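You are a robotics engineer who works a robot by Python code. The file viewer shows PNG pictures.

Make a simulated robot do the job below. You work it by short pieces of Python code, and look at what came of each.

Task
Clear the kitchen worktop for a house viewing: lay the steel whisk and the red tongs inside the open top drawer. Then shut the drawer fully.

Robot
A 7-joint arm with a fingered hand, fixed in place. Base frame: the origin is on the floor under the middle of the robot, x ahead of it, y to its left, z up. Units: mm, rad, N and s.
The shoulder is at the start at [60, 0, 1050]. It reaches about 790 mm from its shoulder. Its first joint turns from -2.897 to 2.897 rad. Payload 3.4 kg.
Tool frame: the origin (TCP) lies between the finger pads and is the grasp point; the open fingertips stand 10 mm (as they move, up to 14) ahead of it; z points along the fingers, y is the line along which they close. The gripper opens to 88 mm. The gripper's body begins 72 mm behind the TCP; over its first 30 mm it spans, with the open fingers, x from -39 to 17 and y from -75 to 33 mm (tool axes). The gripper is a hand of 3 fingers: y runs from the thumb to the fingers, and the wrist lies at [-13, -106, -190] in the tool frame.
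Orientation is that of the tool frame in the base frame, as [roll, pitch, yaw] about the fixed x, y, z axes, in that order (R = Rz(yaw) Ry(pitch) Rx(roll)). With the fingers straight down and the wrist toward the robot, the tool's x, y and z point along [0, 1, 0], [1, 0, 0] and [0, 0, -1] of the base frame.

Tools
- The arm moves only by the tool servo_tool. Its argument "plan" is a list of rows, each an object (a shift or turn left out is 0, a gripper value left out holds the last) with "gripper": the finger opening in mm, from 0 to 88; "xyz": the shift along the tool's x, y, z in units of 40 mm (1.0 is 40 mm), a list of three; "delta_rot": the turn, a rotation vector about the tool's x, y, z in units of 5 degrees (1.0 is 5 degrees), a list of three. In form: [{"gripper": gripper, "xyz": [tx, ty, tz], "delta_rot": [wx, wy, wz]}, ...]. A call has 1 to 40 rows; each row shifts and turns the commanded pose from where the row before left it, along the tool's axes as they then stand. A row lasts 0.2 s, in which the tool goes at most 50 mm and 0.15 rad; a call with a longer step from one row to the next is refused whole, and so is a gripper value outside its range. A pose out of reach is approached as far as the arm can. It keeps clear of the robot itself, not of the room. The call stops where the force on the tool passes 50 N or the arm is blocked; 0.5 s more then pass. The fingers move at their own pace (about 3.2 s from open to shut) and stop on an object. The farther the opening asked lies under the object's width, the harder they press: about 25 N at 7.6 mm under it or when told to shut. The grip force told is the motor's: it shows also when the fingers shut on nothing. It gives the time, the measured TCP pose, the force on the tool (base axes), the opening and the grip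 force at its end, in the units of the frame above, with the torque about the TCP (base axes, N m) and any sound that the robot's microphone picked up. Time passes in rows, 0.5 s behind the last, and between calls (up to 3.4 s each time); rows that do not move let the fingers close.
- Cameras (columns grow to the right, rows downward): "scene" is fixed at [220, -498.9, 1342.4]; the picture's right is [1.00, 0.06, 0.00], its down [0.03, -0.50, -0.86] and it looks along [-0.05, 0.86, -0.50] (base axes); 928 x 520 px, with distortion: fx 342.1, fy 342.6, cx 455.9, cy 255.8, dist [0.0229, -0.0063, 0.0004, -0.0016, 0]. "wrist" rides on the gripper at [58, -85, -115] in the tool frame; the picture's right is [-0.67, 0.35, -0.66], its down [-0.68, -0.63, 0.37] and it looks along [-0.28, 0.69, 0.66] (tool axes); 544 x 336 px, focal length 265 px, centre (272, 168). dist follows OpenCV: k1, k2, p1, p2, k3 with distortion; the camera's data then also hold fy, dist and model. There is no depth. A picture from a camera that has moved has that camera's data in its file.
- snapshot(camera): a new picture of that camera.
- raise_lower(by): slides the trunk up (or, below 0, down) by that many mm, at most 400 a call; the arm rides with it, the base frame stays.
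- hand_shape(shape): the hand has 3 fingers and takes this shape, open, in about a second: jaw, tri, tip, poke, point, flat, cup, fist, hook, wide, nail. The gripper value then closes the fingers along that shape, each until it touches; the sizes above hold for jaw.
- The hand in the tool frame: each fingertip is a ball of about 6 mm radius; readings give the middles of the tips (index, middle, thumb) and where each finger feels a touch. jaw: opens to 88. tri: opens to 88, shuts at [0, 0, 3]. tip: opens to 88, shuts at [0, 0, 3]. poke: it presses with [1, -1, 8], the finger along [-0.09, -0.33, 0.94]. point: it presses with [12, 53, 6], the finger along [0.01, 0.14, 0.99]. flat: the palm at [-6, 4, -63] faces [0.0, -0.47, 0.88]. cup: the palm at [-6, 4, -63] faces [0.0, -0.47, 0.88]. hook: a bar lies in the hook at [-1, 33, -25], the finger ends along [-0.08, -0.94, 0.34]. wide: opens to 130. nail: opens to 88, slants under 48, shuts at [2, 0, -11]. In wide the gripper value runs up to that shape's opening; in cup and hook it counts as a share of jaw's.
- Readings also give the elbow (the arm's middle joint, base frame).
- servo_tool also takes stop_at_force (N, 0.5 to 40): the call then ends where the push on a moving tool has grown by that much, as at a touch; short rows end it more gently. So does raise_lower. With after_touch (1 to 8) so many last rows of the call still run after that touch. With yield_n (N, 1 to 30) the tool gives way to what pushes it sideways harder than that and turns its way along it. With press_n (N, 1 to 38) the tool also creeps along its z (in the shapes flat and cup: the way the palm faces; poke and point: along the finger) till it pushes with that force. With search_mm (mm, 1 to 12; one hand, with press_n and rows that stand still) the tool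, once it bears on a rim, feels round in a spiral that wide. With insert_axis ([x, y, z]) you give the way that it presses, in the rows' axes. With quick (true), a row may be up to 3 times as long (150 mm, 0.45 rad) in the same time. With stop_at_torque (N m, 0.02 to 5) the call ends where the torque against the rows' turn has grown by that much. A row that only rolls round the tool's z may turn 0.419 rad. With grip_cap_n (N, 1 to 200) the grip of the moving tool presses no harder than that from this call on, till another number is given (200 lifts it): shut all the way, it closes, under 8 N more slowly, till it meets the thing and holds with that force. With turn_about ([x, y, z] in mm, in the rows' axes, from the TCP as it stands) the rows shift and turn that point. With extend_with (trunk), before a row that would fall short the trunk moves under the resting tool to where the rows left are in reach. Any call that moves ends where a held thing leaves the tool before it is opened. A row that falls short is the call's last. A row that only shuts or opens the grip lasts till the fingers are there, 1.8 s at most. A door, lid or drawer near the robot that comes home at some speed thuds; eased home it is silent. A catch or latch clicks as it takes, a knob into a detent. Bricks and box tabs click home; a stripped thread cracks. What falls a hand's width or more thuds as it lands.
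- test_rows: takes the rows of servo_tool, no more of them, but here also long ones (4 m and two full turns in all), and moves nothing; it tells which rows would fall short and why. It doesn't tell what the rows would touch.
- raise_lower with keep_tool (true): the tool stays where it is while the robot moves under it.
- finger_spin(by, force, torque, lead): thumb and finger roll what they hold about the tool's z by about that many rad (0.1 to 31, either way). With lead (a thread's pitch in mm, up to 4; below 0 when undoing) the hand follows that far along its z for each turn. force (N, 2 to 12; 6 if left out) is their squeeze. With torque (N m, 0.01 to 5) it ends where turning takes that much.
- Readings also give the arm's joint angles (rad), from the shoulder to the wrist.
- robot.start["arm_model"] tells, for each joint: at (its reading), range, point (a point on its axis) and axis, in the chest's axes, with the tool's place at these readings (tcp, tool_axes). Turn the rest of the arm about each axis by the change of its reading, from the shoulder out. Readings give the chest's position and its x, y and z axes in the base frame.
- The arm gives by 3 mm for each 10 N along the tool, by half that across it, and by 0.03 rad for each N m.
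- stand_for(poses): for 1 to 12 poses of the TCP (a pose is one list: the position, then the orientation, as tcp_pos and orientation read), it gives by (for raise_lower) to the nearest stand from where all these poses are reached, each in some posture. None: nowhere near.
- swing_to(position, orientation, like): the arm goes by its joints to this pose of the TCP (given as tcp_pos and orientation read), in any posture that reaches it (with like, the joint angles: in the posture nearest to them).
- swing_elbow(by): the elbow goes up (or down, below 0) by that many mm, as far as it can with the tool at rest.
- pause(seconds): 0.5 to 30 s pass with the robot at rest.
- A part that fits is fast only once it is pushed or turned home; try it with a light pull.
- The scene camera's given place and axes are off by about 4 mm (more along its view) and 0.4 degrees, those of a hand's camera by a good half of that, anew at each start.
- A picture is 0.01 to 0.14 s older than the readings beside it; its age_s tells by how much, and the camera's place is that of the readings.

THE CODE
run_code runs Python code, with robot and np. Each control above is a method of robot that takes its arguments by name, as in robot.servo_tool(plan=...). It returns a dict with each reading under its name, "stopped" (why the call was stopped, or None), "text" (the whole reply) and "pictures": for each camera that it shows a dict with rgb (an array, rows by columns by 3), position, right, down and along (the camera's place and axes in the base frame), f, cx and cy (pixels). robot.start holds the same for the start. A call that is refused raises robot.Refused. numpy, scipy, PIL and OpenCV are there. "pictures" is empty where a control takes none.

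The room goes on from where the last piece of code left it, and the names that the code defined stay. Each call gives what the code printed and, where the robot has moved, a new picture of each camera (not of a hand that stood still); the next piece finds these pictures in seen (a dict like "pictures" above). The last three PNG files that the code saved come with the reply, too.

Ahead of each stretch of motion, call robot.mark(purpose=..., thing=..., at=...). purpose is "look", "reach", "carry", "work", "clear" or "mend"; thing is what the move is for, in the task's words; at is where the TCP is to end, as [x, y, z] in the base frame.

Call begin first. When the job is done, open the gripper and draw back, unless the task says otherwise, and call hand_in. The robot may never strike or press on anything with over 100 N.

Request:
begin()

```text
The code runs in /workdir/runs/start0.
time: 0.0
tcp_pos: [190.7, 414.1, 1212.2]
orientation: [-3.141, 0.002, 1.571]
wrist_force: [0.1, 0.5, -0.5]
ft_torque: [-0.03, 0.01, -0.01]
width: 87.7
gripper_force: 0.0
shape: jaw
fingertips: [[4.6, 49.0, 1.8], [-9.7, 50.4, 3.4], [0.1, -49.7, 1.1]]
joint angles: [-1.658, 0.307, -0.223, 1.007, -0.579, 1.717, 1.326]
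elbow: [57.9, 109.4, 1289.0]
trunk travel left (down, up): [-523.0, 67.0]
chest position: [-0.6, 1.8, 1049.6]
chest axes: [[1.0, -0.0002, 0.0008], [0.0002, 1.0, -0.0012], [-0.0008, 0.0012, 1.0]]
at 0 s; pictures: scene, wrist
```

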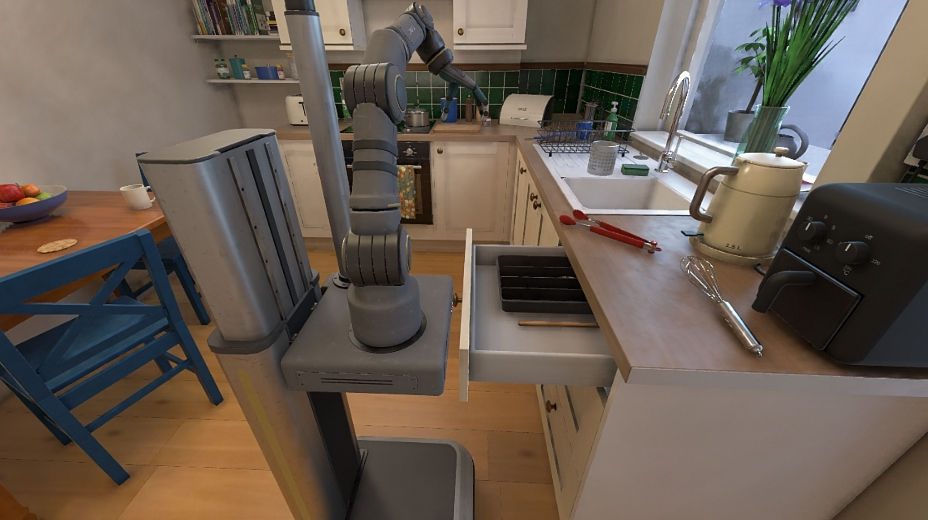

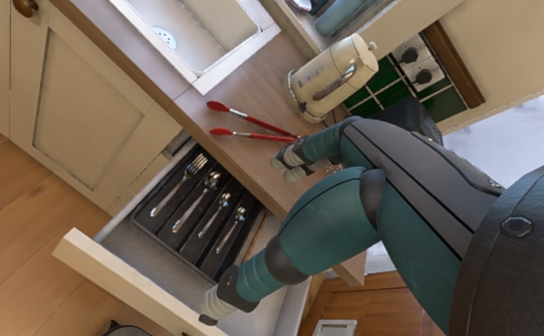

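```python
from PIL import Image
import json
s=robot.start
print(s.keys())
for k,v in s.items():
    if k not in('pictures','text'): print(k,v)
for c,p in s['pictures'].items():
    print(c,{k:(v if k!='rgb' else v.shape) for k,v in p.items()})
sc=s['pictures']['scene']; wr=s['pictures']['wrist']
Image.fromarray(sc['rgb'][150:430,430:830]).resize((1600,1120),Image.LANCZOS).save('a.png')
Image.fromarray(wr['rgb']).resize((1632,1008),Image.LANCZOS).save('b.png')
```

```text
dict_keys(['stopped', 'text', 'time', 'tcp_pos', 'orientation', 'wrist_force', 'ft_torque', 'width', 'gripper_force', 'shape', 'fingertips', 'joint angles', 'elbow', 'trunk travel left (down, up)', 'chest position', 'chest axes', 'pictures', 'arm_model'])
stopped None
time 0.0
tcp_pos [190.7, 414.1, 1212.2]
orientation [-3.141, 0.002, 1.571]
wrist_force [0.1, 0.5, -0.5]
ft_torque [-0.03, 0.01, -0.01]
width 87.7
gripper_force 0.0
shape jaw
fingertips [[4.6, 49.0, 1.8], [-9.7, 50.4, 3.4], [0.1, -49.7, 1.1]]
joint angles [-1.658, 0.307, -0.223, 1.007, -0.579, 1.717, 1.326]
elbow [57.9, 109.4, 1289.0]
trunk travel left (down, up) [-523.0, 67.0]
chest position [-0.6, 1.8, 1049.6]
chest axes [[1.0, -0.0002, 0.0008], [0.0002, 1.0, -0.0012], [-0.0008, 0.0012, 1.0]]
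arm_model {'at': [-1.65894, 0.30665, -0.22358, 1.00705, -0.57962, 1.71705, 1.32697], 'range': [[-2.86234, 2.86234], [-1.46608, 2.05949], [-2.56563, 2.56563], [0.03491, 2.56563], [-2.86234, 2.86234], [-2.00713, 2.00713], [-3.00197, 3.00197]], 'point': [[60.8, -1.1, -153.2], [60.9, -1.3, 0.3], [58.9, 22.1, 74.8], [58.9, 109.1, 238.6], [66.0, 195.9, 297.6], [87.9, 398.5, 352.8], [129.9, 398.6, 296.9]], 'axis': [[-0.0008, 0.0012, -1.0], [-0.9961, -0.0879, 0.0007], [-0.0257, 0.2996, 0.9537], [-0.99, 0.1249, -0.066], [0.1036, 0.9596, 0.2616], [-0.7757, 0.2426, -0.5827], [0.6008, 0.0011, -0.7994]], 'slides': [False, False, False, False, False, False, False], 'tcp': [193.5, 411.5, 162.9], 'tool_axes': [[0.0003, 1.0, 0.0016], [1.0, -0.0003, -0.0013], [-0.0013, 0.0016, -1.0]]}
scene {'position': array([ 220. , -498.9, 1342.4]), 'right': array([0.9984, 0.0559, 0.    ]), 'down': array([ 0.0281, -0.5032, -0.8637]), 'along': array([-0.0482,  0.8624, -0.5039]), 'f': 342.1, 'cx': 455.9, 'cy': 255.8, 'fy': 342.6, 'dist': array([ 0.0229, -0.0063,  0.0004, -0.0016,  0.    ]), 'model': 'radial', 'age_s': 0.037, 'rgb': (520, 928, 3)}
wrist {'position': array([ 106.7,  472.8, 1326. ]), 'right': array([ 0.3476, -0.6703,  0.6557]), 'down': array([-0.6297, -0.6849, -0.3664]), 'along': array([ 0.6947, -0.2857, -0.6602]), 'f': 264.9, 'cx': 272.0, 'cy': 168.0, 'age_s': 0.045, 'rgb': (336, 544, 3)}
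at 0 s; pictures: a.png, b.png
```

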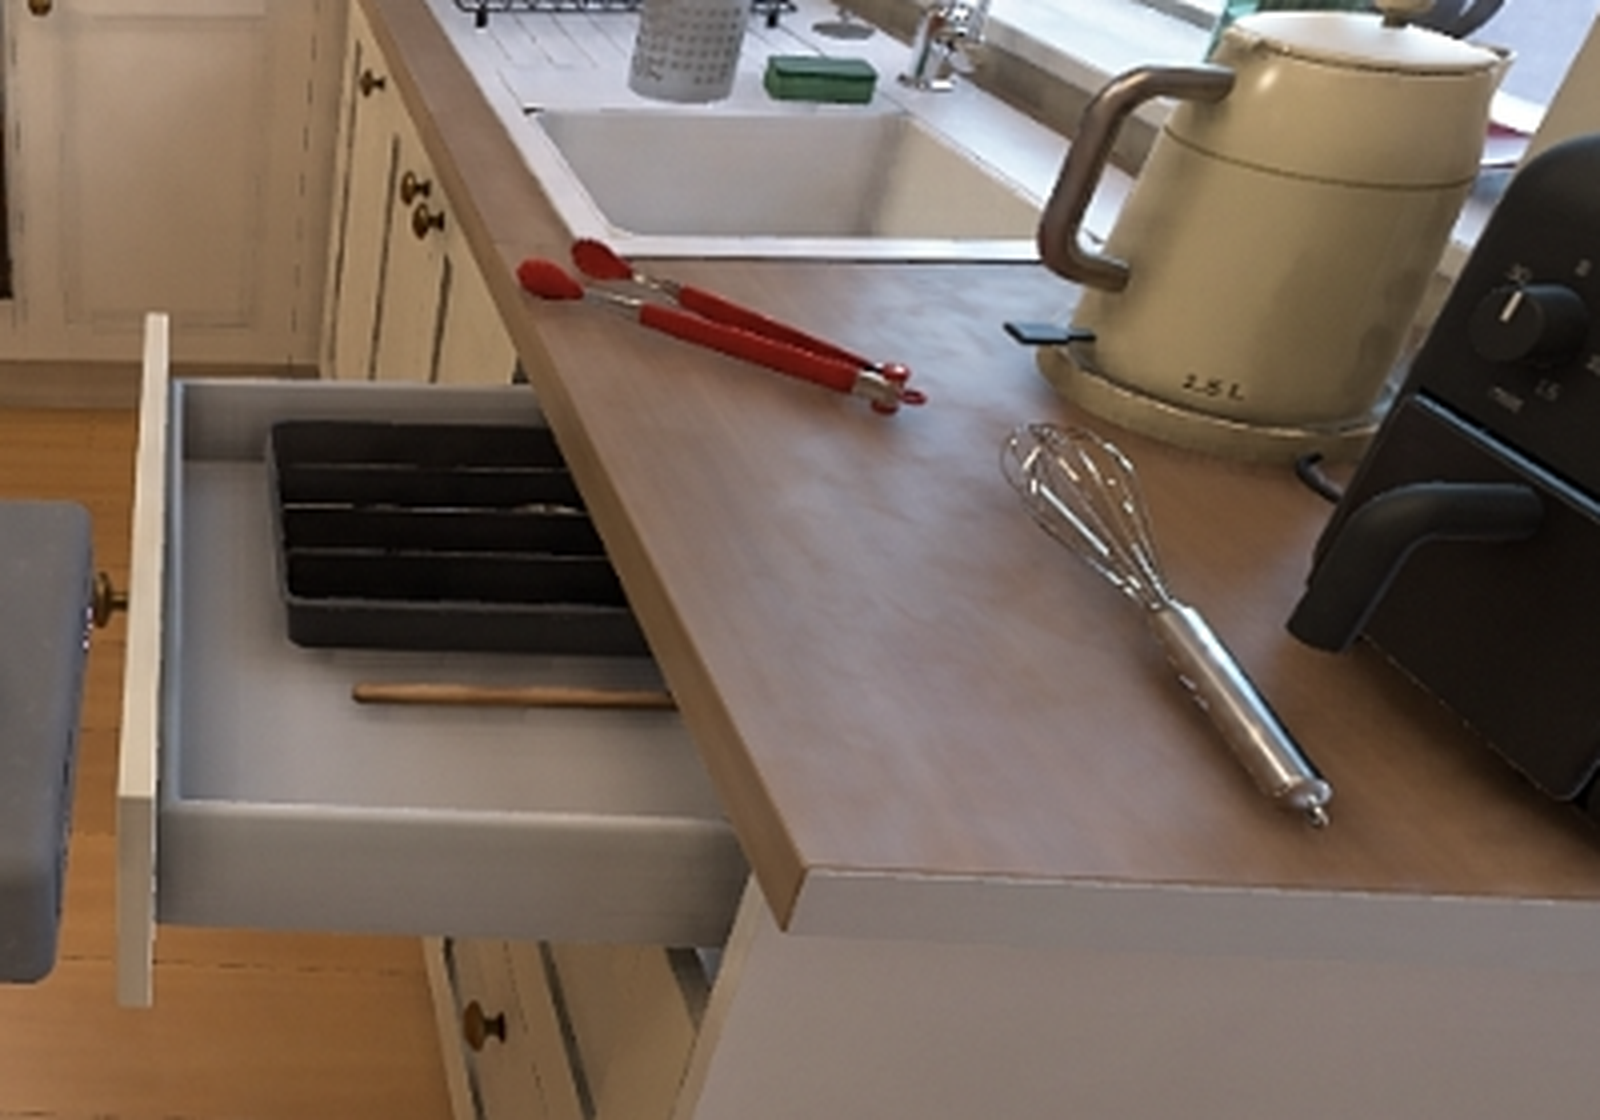

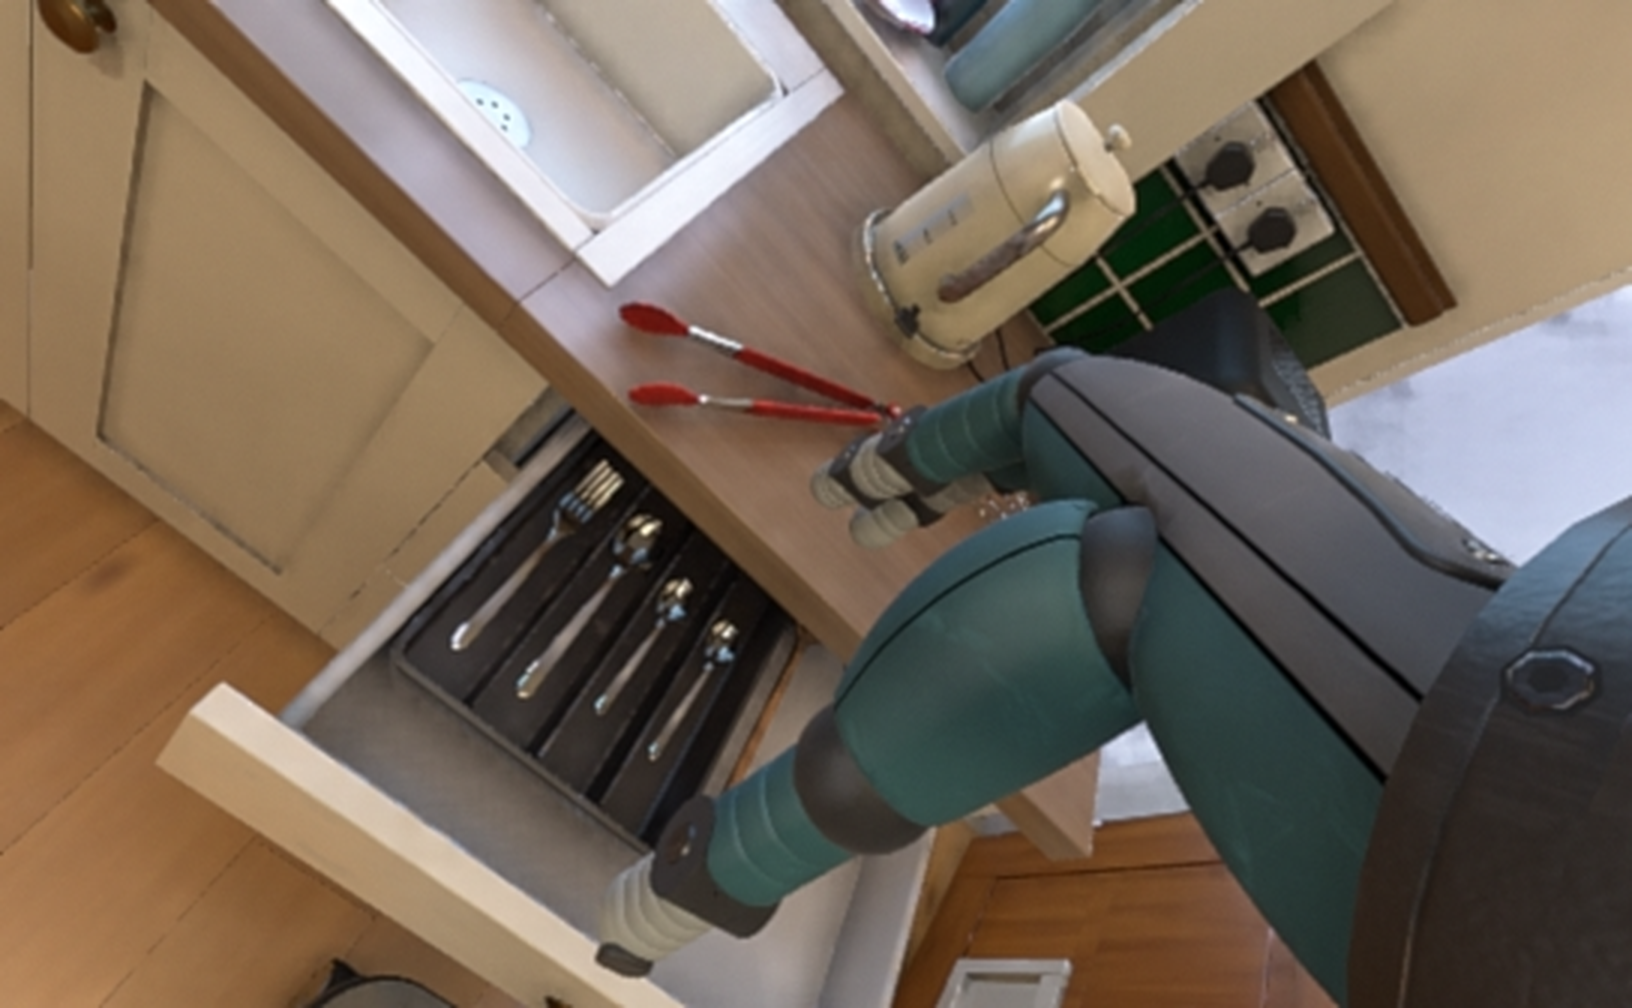

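```python
import cv2
from scipy.spatial.transform import Rotation as Rot
np.set_printoptions(precision=3,suppress=True)
def KD(p):
    K=np.array([[p['f'],0,p['cx']],[0,p.get('fy',p['f']),p['cy']],[0,0,1.]])
    return K,np.array(p.get('dist',np.zeros(5)),float)
def ray(p,uv):
    K,D=KD(p)
    n=cv2.undistortPoints(np.array([[uv]],float),K,D)[0,0]
    d=n[0]*np.array(p['right'])+n[1]*np.array(p['down'])+np.array(p['along'])
    return np.array(p['position'],float),d/np.linalg.norm(d)
def onplane(p,uv,val,ax=2):
    o,d=ray(p,uv); return o+d*(val-o[ax])/d[ax]
def proj(p,X):
    K,D=KD(p); X=np.atleast_2d(np.array(X,float))-p['position']
    c=np.c_[X@p['right'],X@p['down'],X@p['along']]
    return cv2.projectPoints(c,np.zeros(3),np.zeros(3),K,D)[0][:,0]
def tri(*obs):
    A=np.zeros((3,3));b=np.zeros(3);L=[]
    for p,uv in obs:
        o,d=ray(p,uv);M=np.eye(3)-np.outer(d,d);A+=M;b+=M@o;L.append((o,M))
    X=np.linalg.solve(A,b)
    return X,[round(float(np.linalg.norm(M@(X-o))),1) for o,M in L]
S=lambda u,v:(430+(u+.5)/4-.5,150+(v+.5)/4-.5)
W=lambda u,v:((u+.5)/3-.5,(v+.5)/3-.5)
print('tong tip far',tri((sc,S(573,246)),(wr,W(620,312))))
print('tong tip near',tri((sc,S(518,270)),(wr,W(629,394))))
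print('tong red start far',tri((sc,S(681,296)),(wr,W(740,353))))
print('tong red start near',tri((sc,S(641,315)),(wr,W(752,407))))
print('front far top outer',tri((sc,S(147,314)),(wr,W(191,711))))
print('front far top inner',tri((sc,S(168,314)),(wr,W(223,682))))
print('worktop corner top',tri((sc,S(806,866)),(wr,W(1092,855))))
print('worktop corner bot',tri((sc,S(785,930)),(wr,W(1052,859))))
print('tray corner',tri((sc,S(272,424)),(wr,W(392,655))))
print('kettle switch',tri((sc,S(1035,331)),(wr,W(905,322))))
def crop(p,box,k,name):
    x0,y0,x1,y1=box
    Image.fromarray(p['rgb'][y0:y1,x0:x1]).resize(((x1-x0)*k,(y1-y0)*k),Image.BICUBIC).save(name)
# average several snapshots to cut the grain
def avg(cam,n=6):
    ps=[robot.snapshot(camera=cam)['pictures'][cam] for i in range(n)]
    p=dict(ps[-1]); p['rgb']=np.mean([q['rgb'].astype(float) for q in ps],0).round().astype(np.uint8); return p
sc0=avg('scene'); wr0=avg('wrist')
crop(sc0,(545,195,685,275),10,'a.png'); crop(sc0,(665,240,805,370),9,'b.png'); crop(sc0,(440,220,640,410),6,'c.png')
```

```text
tong tip far (array([522.905, 498.488, 928.313]), [2.4, 2.4])
tong tip near (array([474.076, 456.432, 926.768]), [1.1, 1.1])
tong red start far (array([582.545, 418.052, 927.228]), [0.6, 0.6])
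tong red start near (array([546.618, 385.751, 927.864]), [2.0, 2.0])
front far top outer (array([199.077, 496.144, 865.204]), [1.0, 1.0])
front far top inner (array([215.865, 496.137, 865.677]), [0.9, 0.9])
worktop corner top (array([479.56 , -96.32 , 912.557]), [0.7, 0.7])
worktop corner bot (array([479.789, -95.46 , 872.992]), [0.8, 0.8])
tray corner (array([299.13 , 445.123, 795.455]), [0.8, 0.8])
kettle switch (array([767.001, 321.141, 949.974]), [2.0, 2.0])
at 0 s; pictures: a.png, b.png, c.png
```

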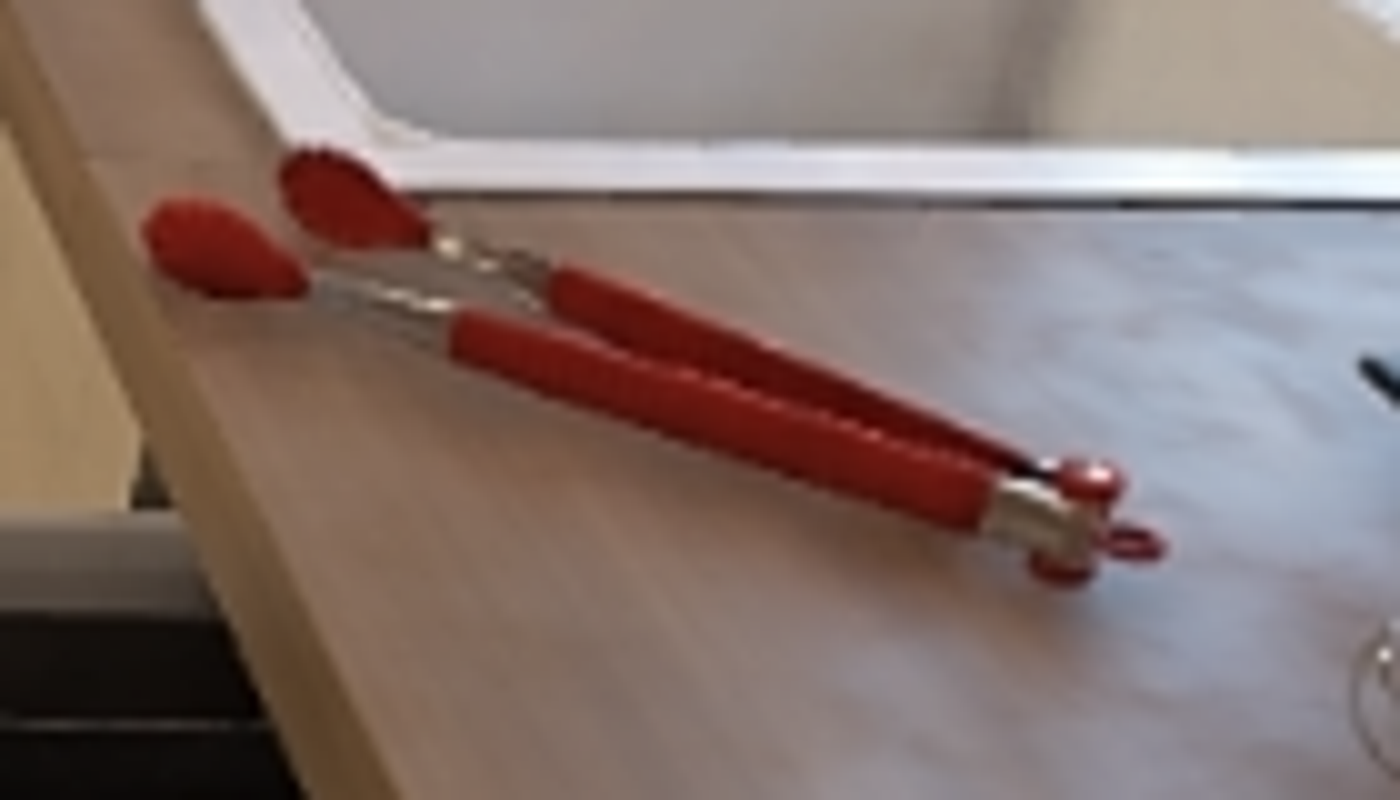

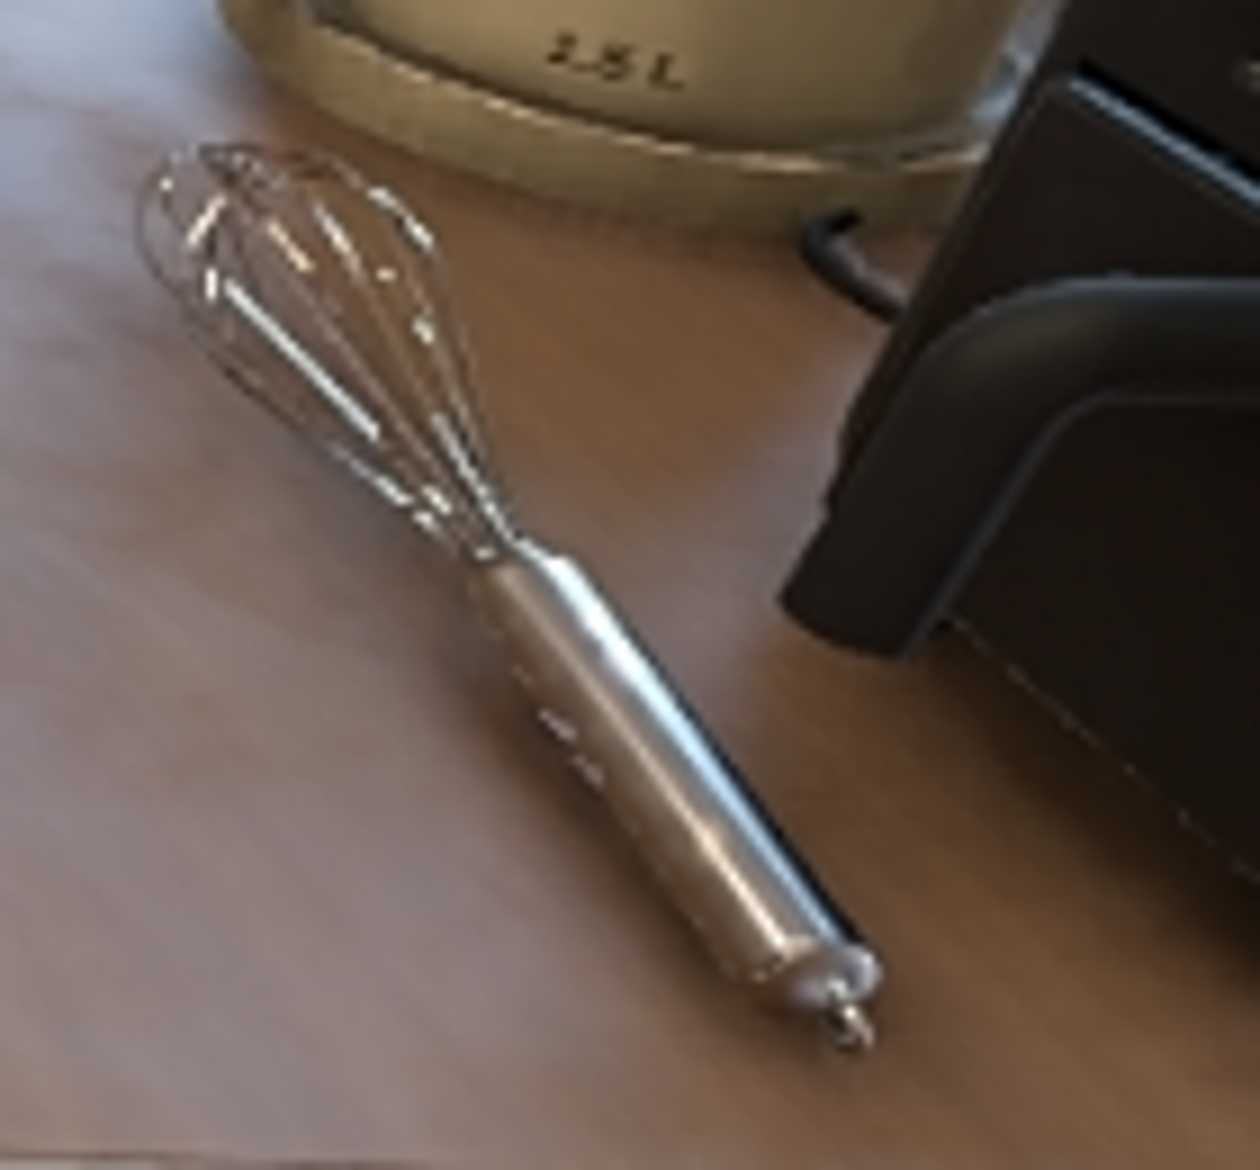

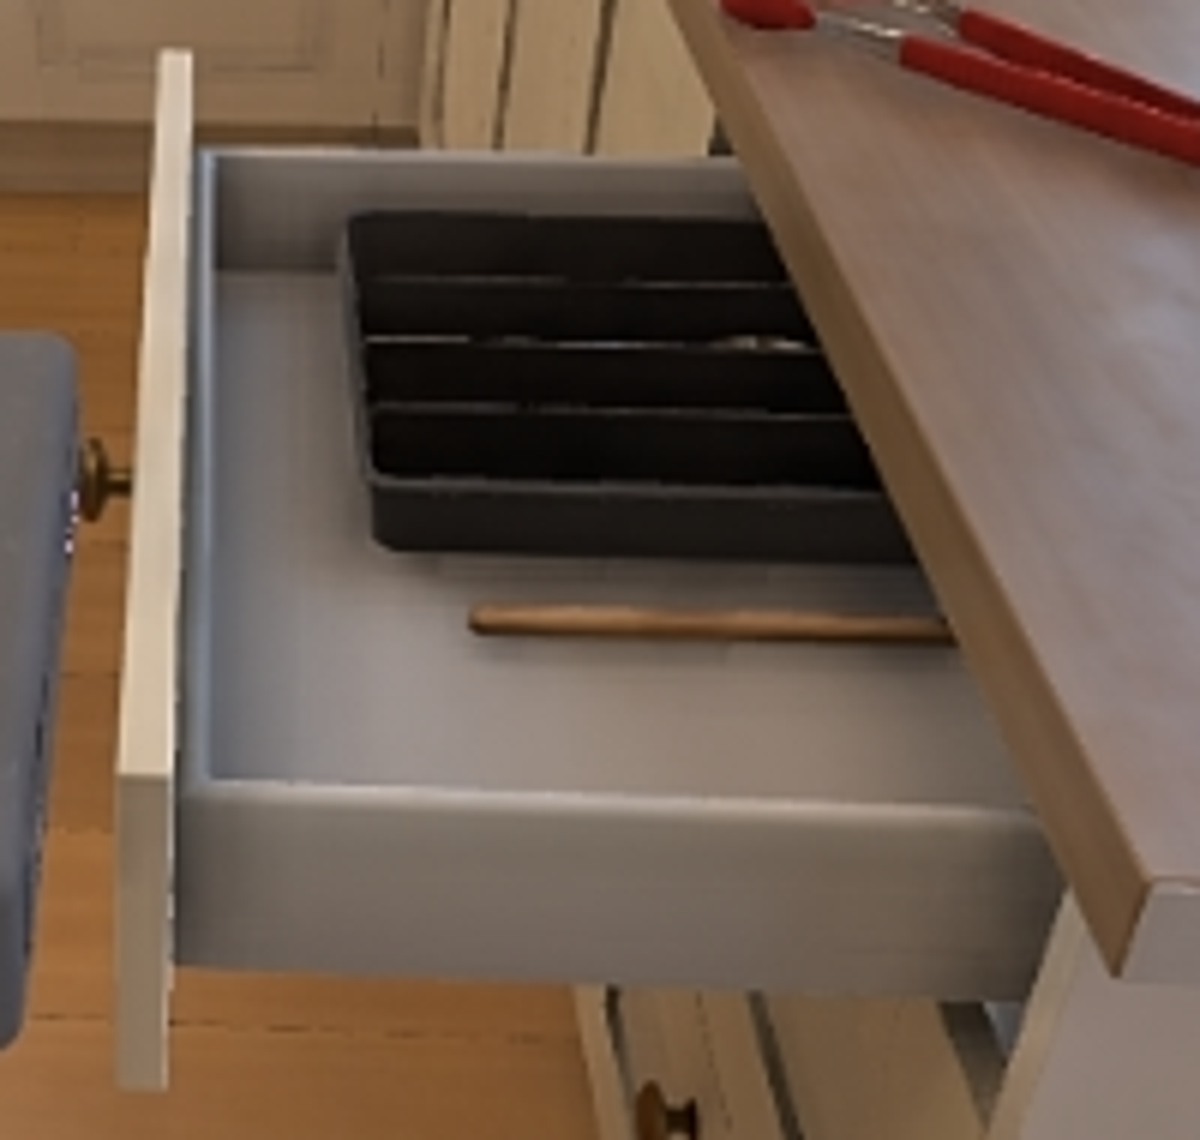

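```python
def C(box,k): return lambda u,v:(box[0]+(u+.5)/k-.5,box[1]+(v+.5)/k-.5)
A=C((545,195),10);B=C((665,240),9);Cc=C((440,220),6)
zt=911
print('front near top outer',onplane(sc0,Cc(119,775),865),'inner',onplane(sc0,Cc(168,775),865))
yn=onplane(sc0,Cc(119,775),865)[1]
print('front near bottom',onplane(sc0,Cc(117,1090),yn,1))
for y in (-70,-60,-50):
    print('near wall y',y,'top',onplane(sc0,Cc(210,782),y+14,1),onplane(sc0,Cc(1030,810),y+14,1),'bottom',onplane(sc0,Cc(180,962),y,1))
for y in (450,460,470):
    print('far wall y',y,'top',onplane(sc0,Cc(216,155),y,1),'floor',onplane(sc0,Cc(216,271),y,1))
for z in (750,760):
    print(z,'tray near bottom',onplane(sc0,Cc(385,551),z),onplane(sc0,Cc(915,563),z),'spoon',onplane(sc0,Cc(470,620),z+6),onplane(sc0,Cc(950,630),z+6))
print('knob',onplane(sc0,Cc(92,480),205,1),onplane(sc0,Cc(132,482),205,1),onplane(sc0,Cc(92,438),205,1),onplane(sc0,Cc(78,480),205,1))
print('whisk end',onplane(sc0,B(820,975),zt+13),'ring',onplane(sc0,B(860,1045),zt+10),'neck',onplane(sc0,B(510,570),zt+22),'tip',onplane(sc0,B(215,160),zt+33))
print('whisk balloon',onplane(sc0,B(140,230),zt+31),onplane(sc0,B(430,230),zt+31))
print('tongs hinge top',onplane(sc0,A(1092,475),zt+30),'bottom',onplane(sc0,A(1060,570),zt+2),'ring',onplane(sc0,A(1165,548),zt+15))
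for n,uv in dict(tipn=(143,225),tipf=(283,170),redn=(452,335),redf=(552,290),redend=(985,500)).items(): print(n,onplane(sc0,A(*uv),zt+16))
print('worktop edge',onplane(sc0,S(495,245),zt),onplane(sc0,S(806,866),zt))
print('fryer base',onplane(sc0,S(1365,640),zt+5),onplane(sc0,S(1570,800),zt+5))
print('kettle base',onplane(sc0,S(1040,385),zt),onplane(sc0,S(1270,465),zt))
crop(sc0,(660,130,928,400),5,'a.png'); crop(sc0,(130,0,530,450),3,'b.png'); crop(wr0,(0,100,380,336),4,'c.png')
```

```text
front near top outer [200.439 -28.652 865.   ] inner [215.836 -27.802 865.   ]
front near bottom [200.628 -28.652 713.947]
near wall y -70 top [228.559 -56.    891.442] [465.186 -56.    894.564] bottom [221.237 -70.    830.054]
near wall y -60 top [228.752 -46.    881.261] [470.722 -46.    884.453] bottom [221.266 -60.    818.109]
near wall y -50 top [228.945 -36.    871.079] [476.258 -36.    874.341] bottom [221.294 -50.    806.163]
far wall y 450 top [229.055 450.    827.787] floor [231.119 450.    756.385]
far wall y 460 top [229.151 460.    822.363] floor [231.236 460.    750.209]
far wall y 470 top [229.246 470.    816.94 ] floor [231.354 470.    744.033]
750 tray near bottom [308.289 226.518 750.   ] [542.47  231.944 750.   ] spoon [340.431 175.693 756.   ] [541.365 181.321 756.   ]
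760 tray near bottom [306.799 214.273 760.   ] [537.027 219.607 760.   ] spoon [338.377 164.189 766.   ] [535.885 169.721 766.   ]
knob [178.141 205.    800.587] [195.339 205.    800.247] [178.166 205.    822.821] [172.114 205.    800.332]
whisk end [690.914 -55.178 924.   ] ring [689.51  -69.336 921.   ] neck [696.93   52.626 933.   ] tip [711.821 205.962 944.   ]
whisk balloon [678.325 173.657 942.   ] [748.495 177.731 942.   ]
tongs hinge top [669.654 283.513 941.   ] bottom [670.426 285.103 913.   ] ring [687.39 274.17 926.  ]
tipn [474.446 458.15  927.   ]
tipf [525.979 502.729 927.   ]
redn [544.987 386.322 927.   ]
redf [581.786 418.031 927.   ]
redend [652.46  295.435 927.   ]
worktop edge [476.601 543.596 911.   ] [479.68  -95.323 911.   ]
fryer base [798.869  59.71  916.   ] [807.114 -43.877 916.   ]
kettle base [786.676 325.293 911.   ] [868.477 231.304 911.   ]
at 0 s; pictures: a.png, b.png, c.png
```

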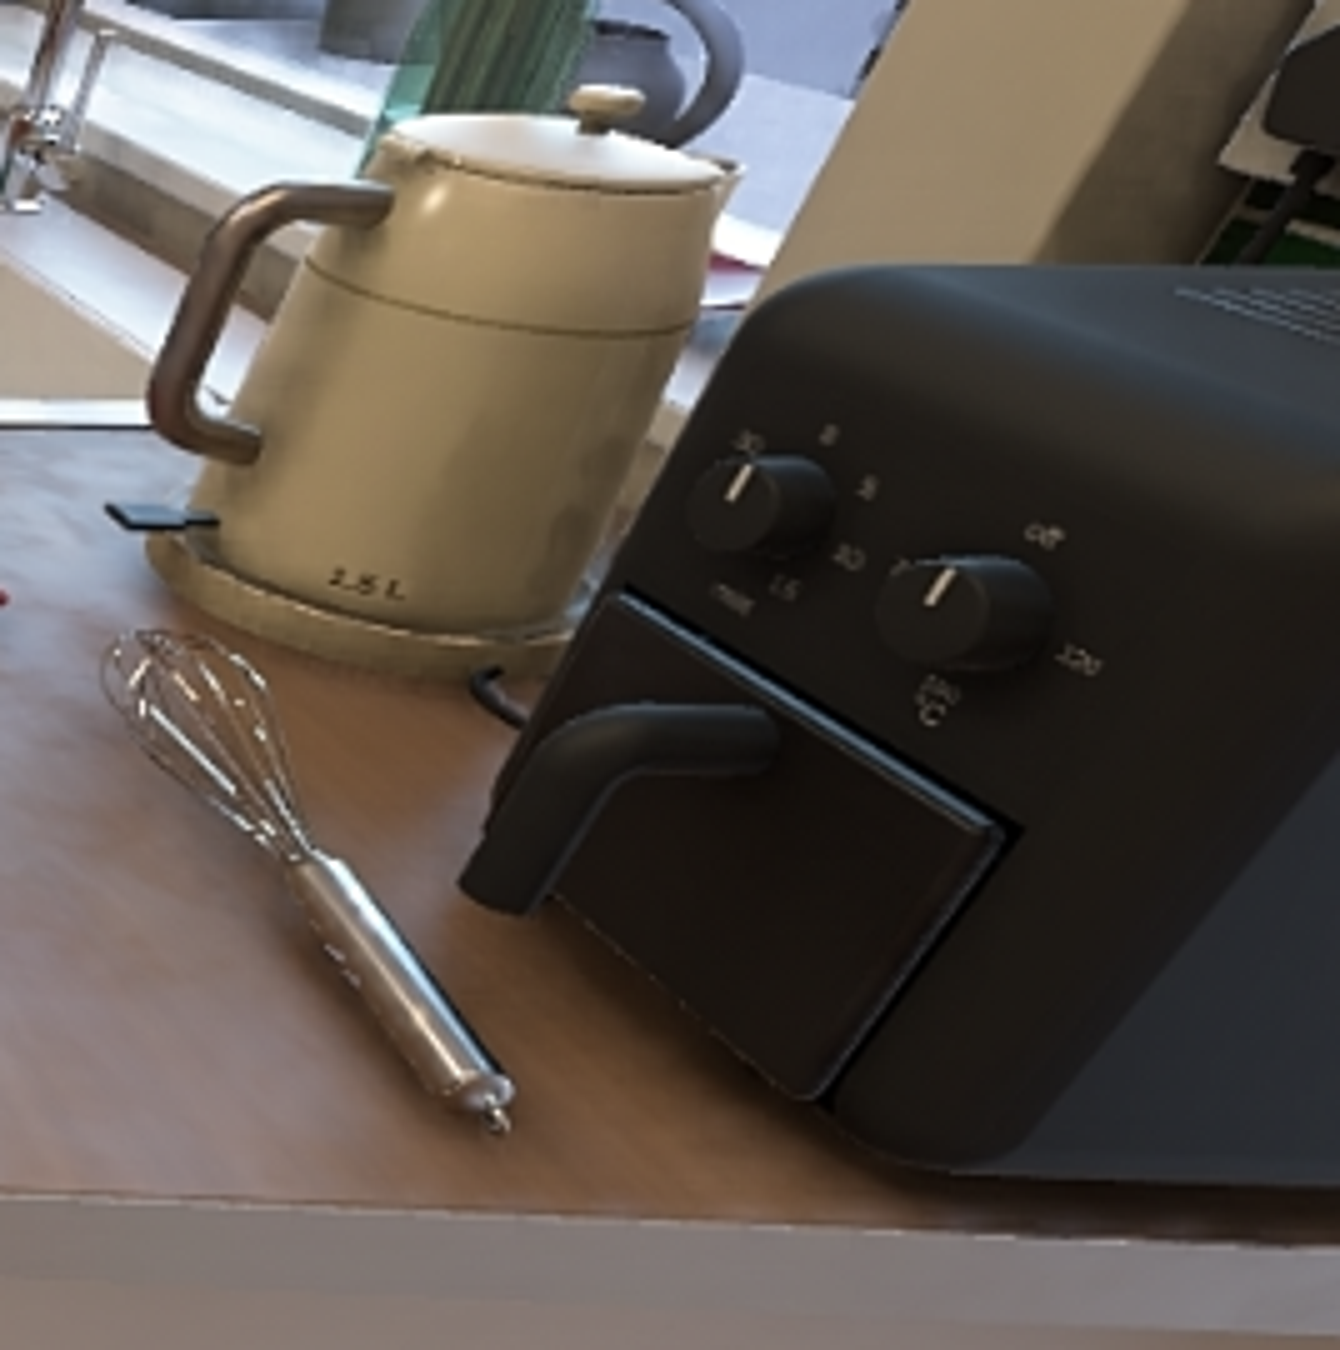

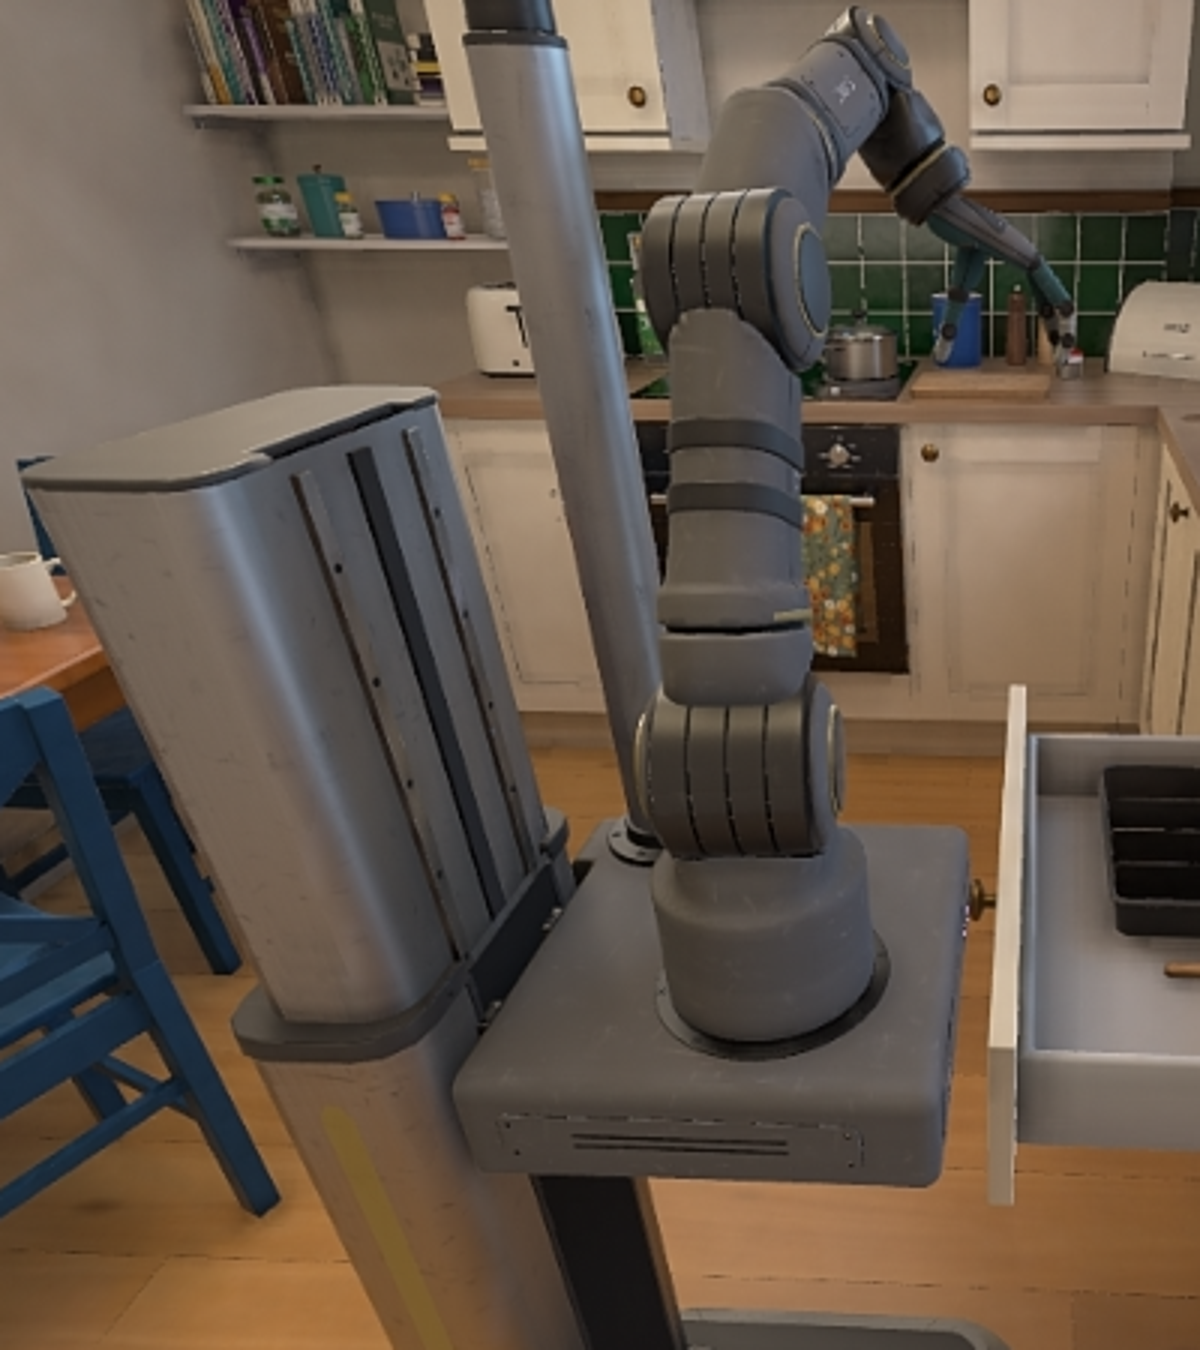

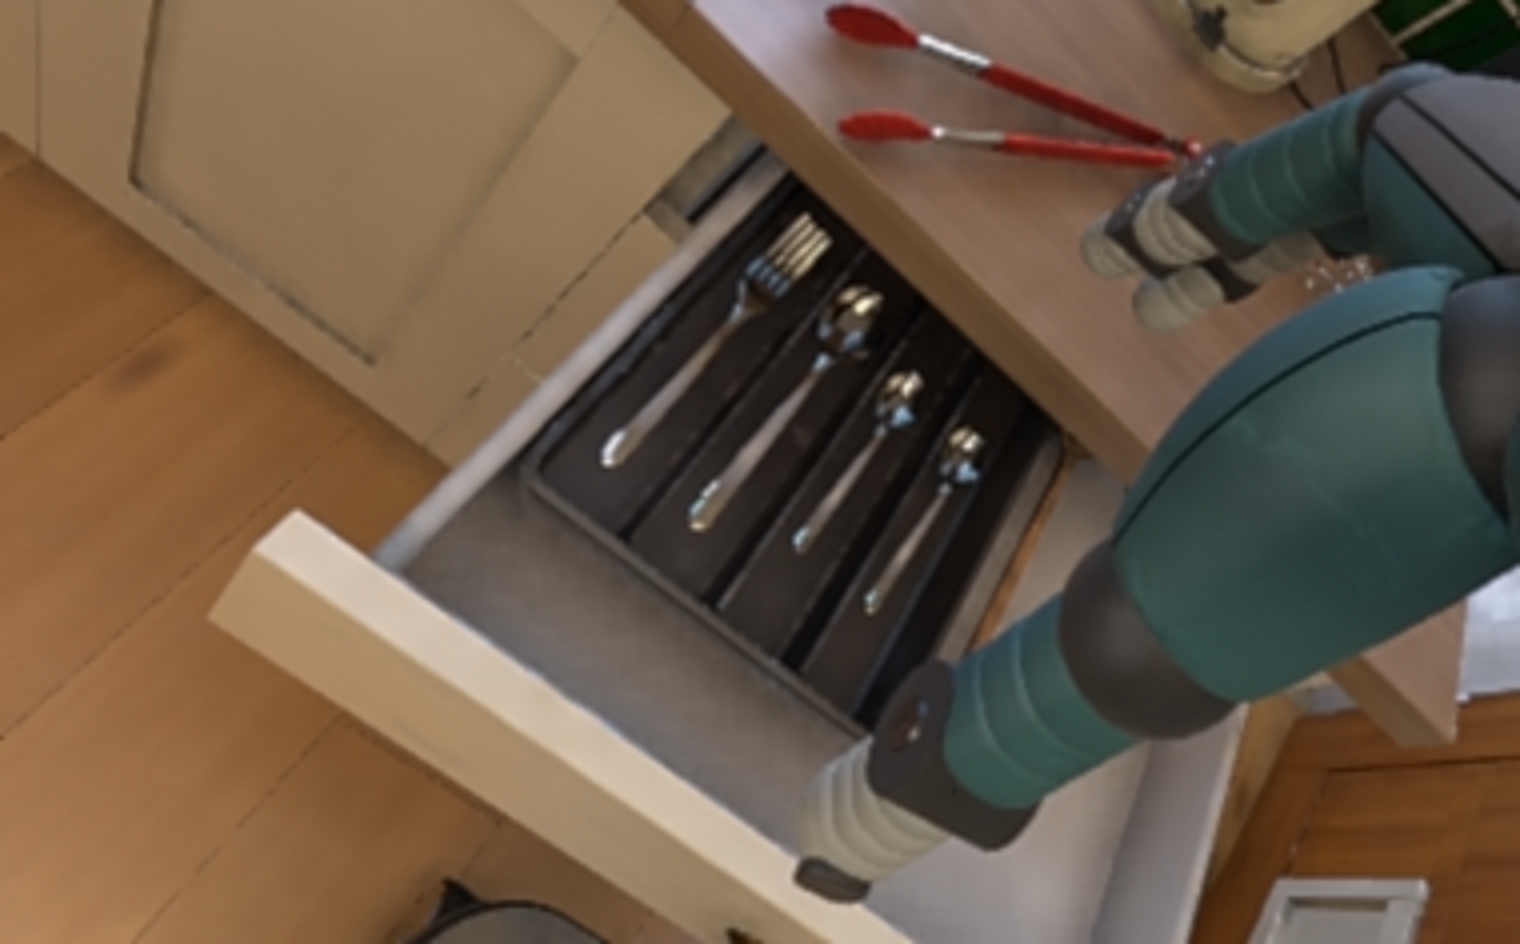

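```python
F=C((660,130),5)
for zb in (915,922,930):
    bn=onplane(sc0,F(812,1102),zb); tn=onplane(sc0,F(1005,830),bn[1],1); tf=onplane(sc0,F(618,595),tn[2])
    mid=(tn+tf)/2
    print(zb,bn,tn,tf)
    print('  handle root',onplane(sc0,F(770,738),mid[1],1),'bend',onplane(sc0,F(585,755),mid[1],1),'bottom',onplane(sc0,F(497,893),mid[1],1))
def Rm(o): return Rot.from_euler('xyz',o).as_matrix()
def Rdown(yaw_y_deg,lean=0,pitch=0):
    # tool y points along yaw_y; lean: about tool x (fingers point more along +y, wrist lower); pitch: about tool y
    a=np.radians(yaw_y_deg); y=np.array([np.cos(a),np.sin(a),0]); z=np.array([0,0,-1.]); x=np.cross(y,z)
    return np.c_[x,y,z]@Rot.from_rotvec([0,np.radians(pitch),0]).as_matrix()@Rot.from_rotvec([-np.radians(lean),0,0]).as_matrix()
print(Rdown(0,15))
last=dict(robot.start)
def cur(): return np.array(last['tcp_pos'],float),Rm(last['orientation'])
from scipy.interpolate import PchipInterpolator, CubicSpline
from scipy.spatial.transform import RotationSpline, Slerp
def path(wps,v=38,w=0.12,start=None,ease=True,smooth=0.08):
    p0,R0=start or cur()
    P=np.array([p0]+[np.array(q[0],float) for q in wps]); Rs=Rot.from_matrix([R0]+[q[1] for q in wps])
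    d=[max(np.linalg.norm(P[i+1]-P[i])/v,(Rs[i].inv()*Rs[i+1]).magnitude()/w,1e-3) for i in range(len(P)-1)]
    t=np.r_[0,np.cumsum(d)]
    fp=PchipInterpolator(t,P); 
    rv=(Rs[0].inv()*Rs).as_rotvec(); fr=PchipInterpolator(t,rv)
    n=int(np.ceil(t[-1]))+(2 if ease and t[-1]>1 else 0)
    while True:
        ww=np.ones(n)
        if ease and n>=4: ww[0]=ww[-1]=.35; ww[1]=ww[-2]=.72
        ts=np.cumsum(ww)/ww.sum()*t[-1]
        out=[(fp(x),(Rs[0]*Rot.from_rotvec(fr(x))).as_matrix()) for x in ts]
        al=[(p0,R0)]+out
        if all(np.linalg.norm(b[0]-a[0])<49 and Rot.from_matrix(a[1].T@b[1]).magnitude()<.147 for a,b in zip(al,al[1:])): return out
        n+=1
def rows(poses,grip=None,start=None):
    p,R=start or cur(); out=[]
    for i,(q,Q) in enumerate(poses):
        r={'xyz':(R.T@(q-p)/40).tolist(),'delta_rot':(Rot.from_matrix(R.T@Q).as_rotvec()/np.radians(5)).tolist()}
        g=grip(i,len(poses)) if callable(grip) else grip
        if g is not None: r['gripper']=float(g)
        out.append(r); p,R=q,Q
    return out
def do(plan,**k):
    global last
    r=robot.servo_tool(plan=plan,**k); last=r; print(r['text']); return r
pp=path([((430,230,1160),Rdown(-2,5)),((625,40,1035),Rdown(-4,12))])
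print(len(pp)); print(robot.test_rows(plan=rows(pp+[(np.array([696,38,928.]),Rdown(-4,12))]))['text'])
def P6(p,R): return list(map(float,p))+Rot.from_matrix(R).as_euler('xyz').tolist()
print(robot.stand_for(poses=[P6((696,38,928),Rdown(-4,12)),P6((345,60,770),Rdown(-90,12)),P6((590,375,925),Rdown(41,0)),P6((400,128,768),Rdown(90,0)),P6((190,330,820),Rdown(0,40)),P6((500,330,820),Rdown(0,40))]))
```

```text
915 [807.556 -43.711 915.   ] [ 805.619  -43.711 1027.453] [ 801.116  101.552 1027.453]
  handle root [ 804.398   28.92  1011.982] bend [ 748.666   28.92  1002.687] bottom [745.489  28.92  941.733]
922 [797.933 -51.167 922.   ] [ 796.028  -51.167 1032.611] [ 791.599   91.717 1032.611]
  handle root [ 794.827   20.275 1017.393] bend [ 740.007   20.275 1008.251] bottom [736.883  20.275 948.295]
930 [786.935 -59.687 930.   ] [ 785.066  -59.687 1038.506] [ 780.722   80.478 1038.506]
  handle root [ 783.888   10.396 1023.578] bend [ 730.112   10.396 1014.61 ] bottom [727.047  10.396 955.795]
[[ 0.     0.966  0.259]
 [ 1.     0.     0.   ]
 [ 0.     0.259 -0.966]]
18
every row is in reach
fingertips at the last pose, as now bent (base frame): [[746.0, 39.0, 935.0], [746.0, 25.0, 935.0], [649.0, 41.0, 916.0]]
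{'stopped': None, 'text': 'by: None', 'by': None, 'pictures': {}}
at 0 s; pictures: scene, wrist
```

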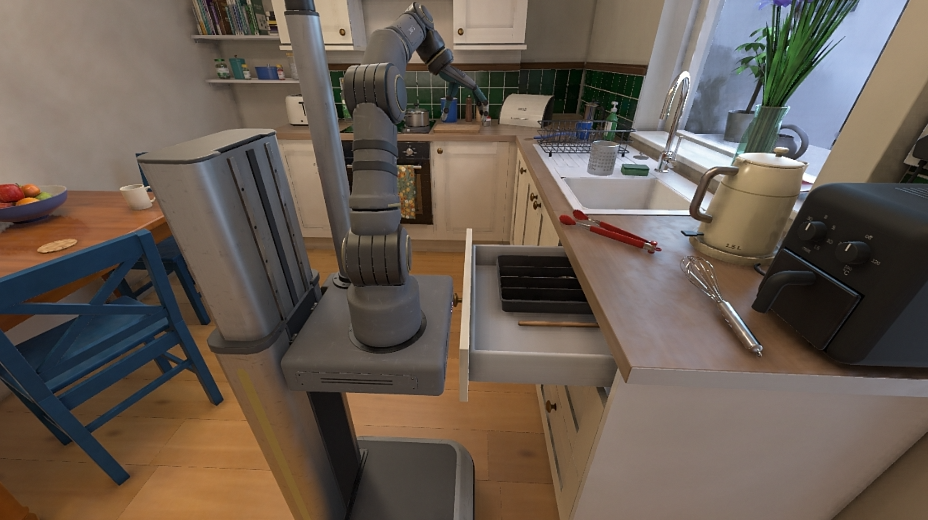

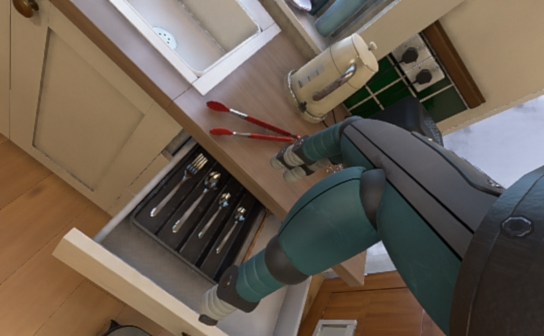

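```python
am=robot.start['arm_model']; q0=np.array(am['at']); PT=np.array(am['point']); AX=np.array(am['axis']); AX/=np.linalg.norm(AX,axis=1)[:,None]; RG=np.array(am['range'])
chest=np.array(robot.start['chest position'])
def fk(q,dz=0):
    R=np.eye(3);t=np.zeros(3);pts=[]
    for i in range(7):
        pts.append(R@PT[i]+t+chest+[0,0,dz])
        Ri=Rot.from_rotvec(AX[i]*(q[i]-q0[i])).as_matrix()
        t=R@(PT[i]-Ri@PT[i])+t; R=R@Ri
    return R@np.array(am['tcp'])+t+chest+[0,0,dz],R@np.array(am['tool_axes']).T,np.array(pts)
from scipy.optimize import least_squares
def ik(p,R,qs,dz=0,reg=0.5):
    def f(q):
        a,B_,_=fk(q,dz); return np.r_[a-p,200*Rot.from_matrix(R.T@B_).as_rotvec(),reg*(q-qs)]
    r=least_squares(f,np.clip(qs,RG[:,0]+1e-3,RG[:,1]-1e-3),bounds=(RG[:,0],RG[:,1])); return r.x,np.linalg.norm(r.fun[:6])
for nm,p,R in [('whisk',(693,-18,926),Rdown(-4,8)),('wplace',(295,60,770),Rdown(-90,8)),('tongs',(590,375,925),Rdown(41,0)),('tplace',(400,128,768),Rdown(90,0)),('push0',(190,330,820),Rdown(0,40)),('push0b',(190,380,830),Rdown(0,10)),('push1',(500,330,820),Rdown(0,40))]:
    print(nm,robot.stand_for(poses=[P6(p,R)])['by'])
def wcam(p,R):
    Rs=Rm(robot.start['orientation']); ps=np.array(robot.start['tcp_pos'])
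    c=dict(wr0); c['position']=np.array(p)+R@Rs.T@(wr0['position']-ps)
    for k in('right','down','along'): c[k]=R@Rs.T@wr0[k]
    return c
from PIL import ImageDraw
def overlay(p,segs,name,k=3,box=None):
    h,w=p['rgb'].shape[:2]; box=box or (0,0,w,h); x0,y0,x1,y1=box
    im=Image.fromarray(p['rgb'][y0:y1,x0:x1]).resize(((x1-x0)*k,(y1-y0)*k),Image.BICUBIC); d=ImageDraw.Draw(im)
    for sg,col in segs:
        uv=(proj(p,sg)-[x0,y0]+.5)*k-.5
        if len(uv)>1: d.line([tuple(u) for u in uv],fill=col,width=1)
        for u in uv: d.ellipse([u[0]-3,u[1]-3,u[0]+3,u[1]+3],outline=col)
    im.save(name)
segs=[([(691,-55,924),(697,53,933),(712,206,944)],'yellow'),([(795,20,1017),(740,20,1010),(737,20,948)],'red')]
overlay(wcam((620,-20,1020),Rdown(-4,8)),segs,'a.png',2)
overlay(wcam((540,60,1090),Rdown(-4,8)),segs,'b.png',2)
seq=[((430,210,1160),Rdown(-2,4)),((620,-20,1020),Rdown(-4,8)),((693,-18,926),Rdown(-4,8)),((620,-18,1000),Rdown(-4,8)),((330,60,980),Rdown(-90,8)),((295,60,770),Rdown(-90,8)),((330,100,980),Rdown(-70,8)),((570,360,1020),Rdown(41,0)),((590,375,925),Rdown(41,0)),((560,340,1000),Rdown(45,0)),((380,128,960),Rdown(90,0)),((400,128,768),Rdown(90,0)),((380,160,950),Rdown(80,0)),((160,380,930),Rdown(0,10)),((180,380,830),Rdown(0,10)),((500,380,810),Rdown(0,40))]
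print(robot.test_rows(plan=rows([(np.array(a,float),b) for a,b in seq]))['text'])
```

```text
whisk 0.0
wplace 0.0
tongs None
tplace 0.0
push0 0.0
push0b 0.0
push1 0.0
would fall short: row 14 (row 14: the arm would meet the robot's body; short by 141.0 mm and 0.628 rad; another posture of the arm reaches the last pose; with extend_with the robot looks for a place from which the rows are in reach)
fingertips at the last pose, as now bent (base frame): [[541.0, 385.0, 840.0], [542.0, 371.0, 839.0], [464.0, 380.0, 777.0]]
at 0 s; pictures: scene, wrist, a.png, b.png
```

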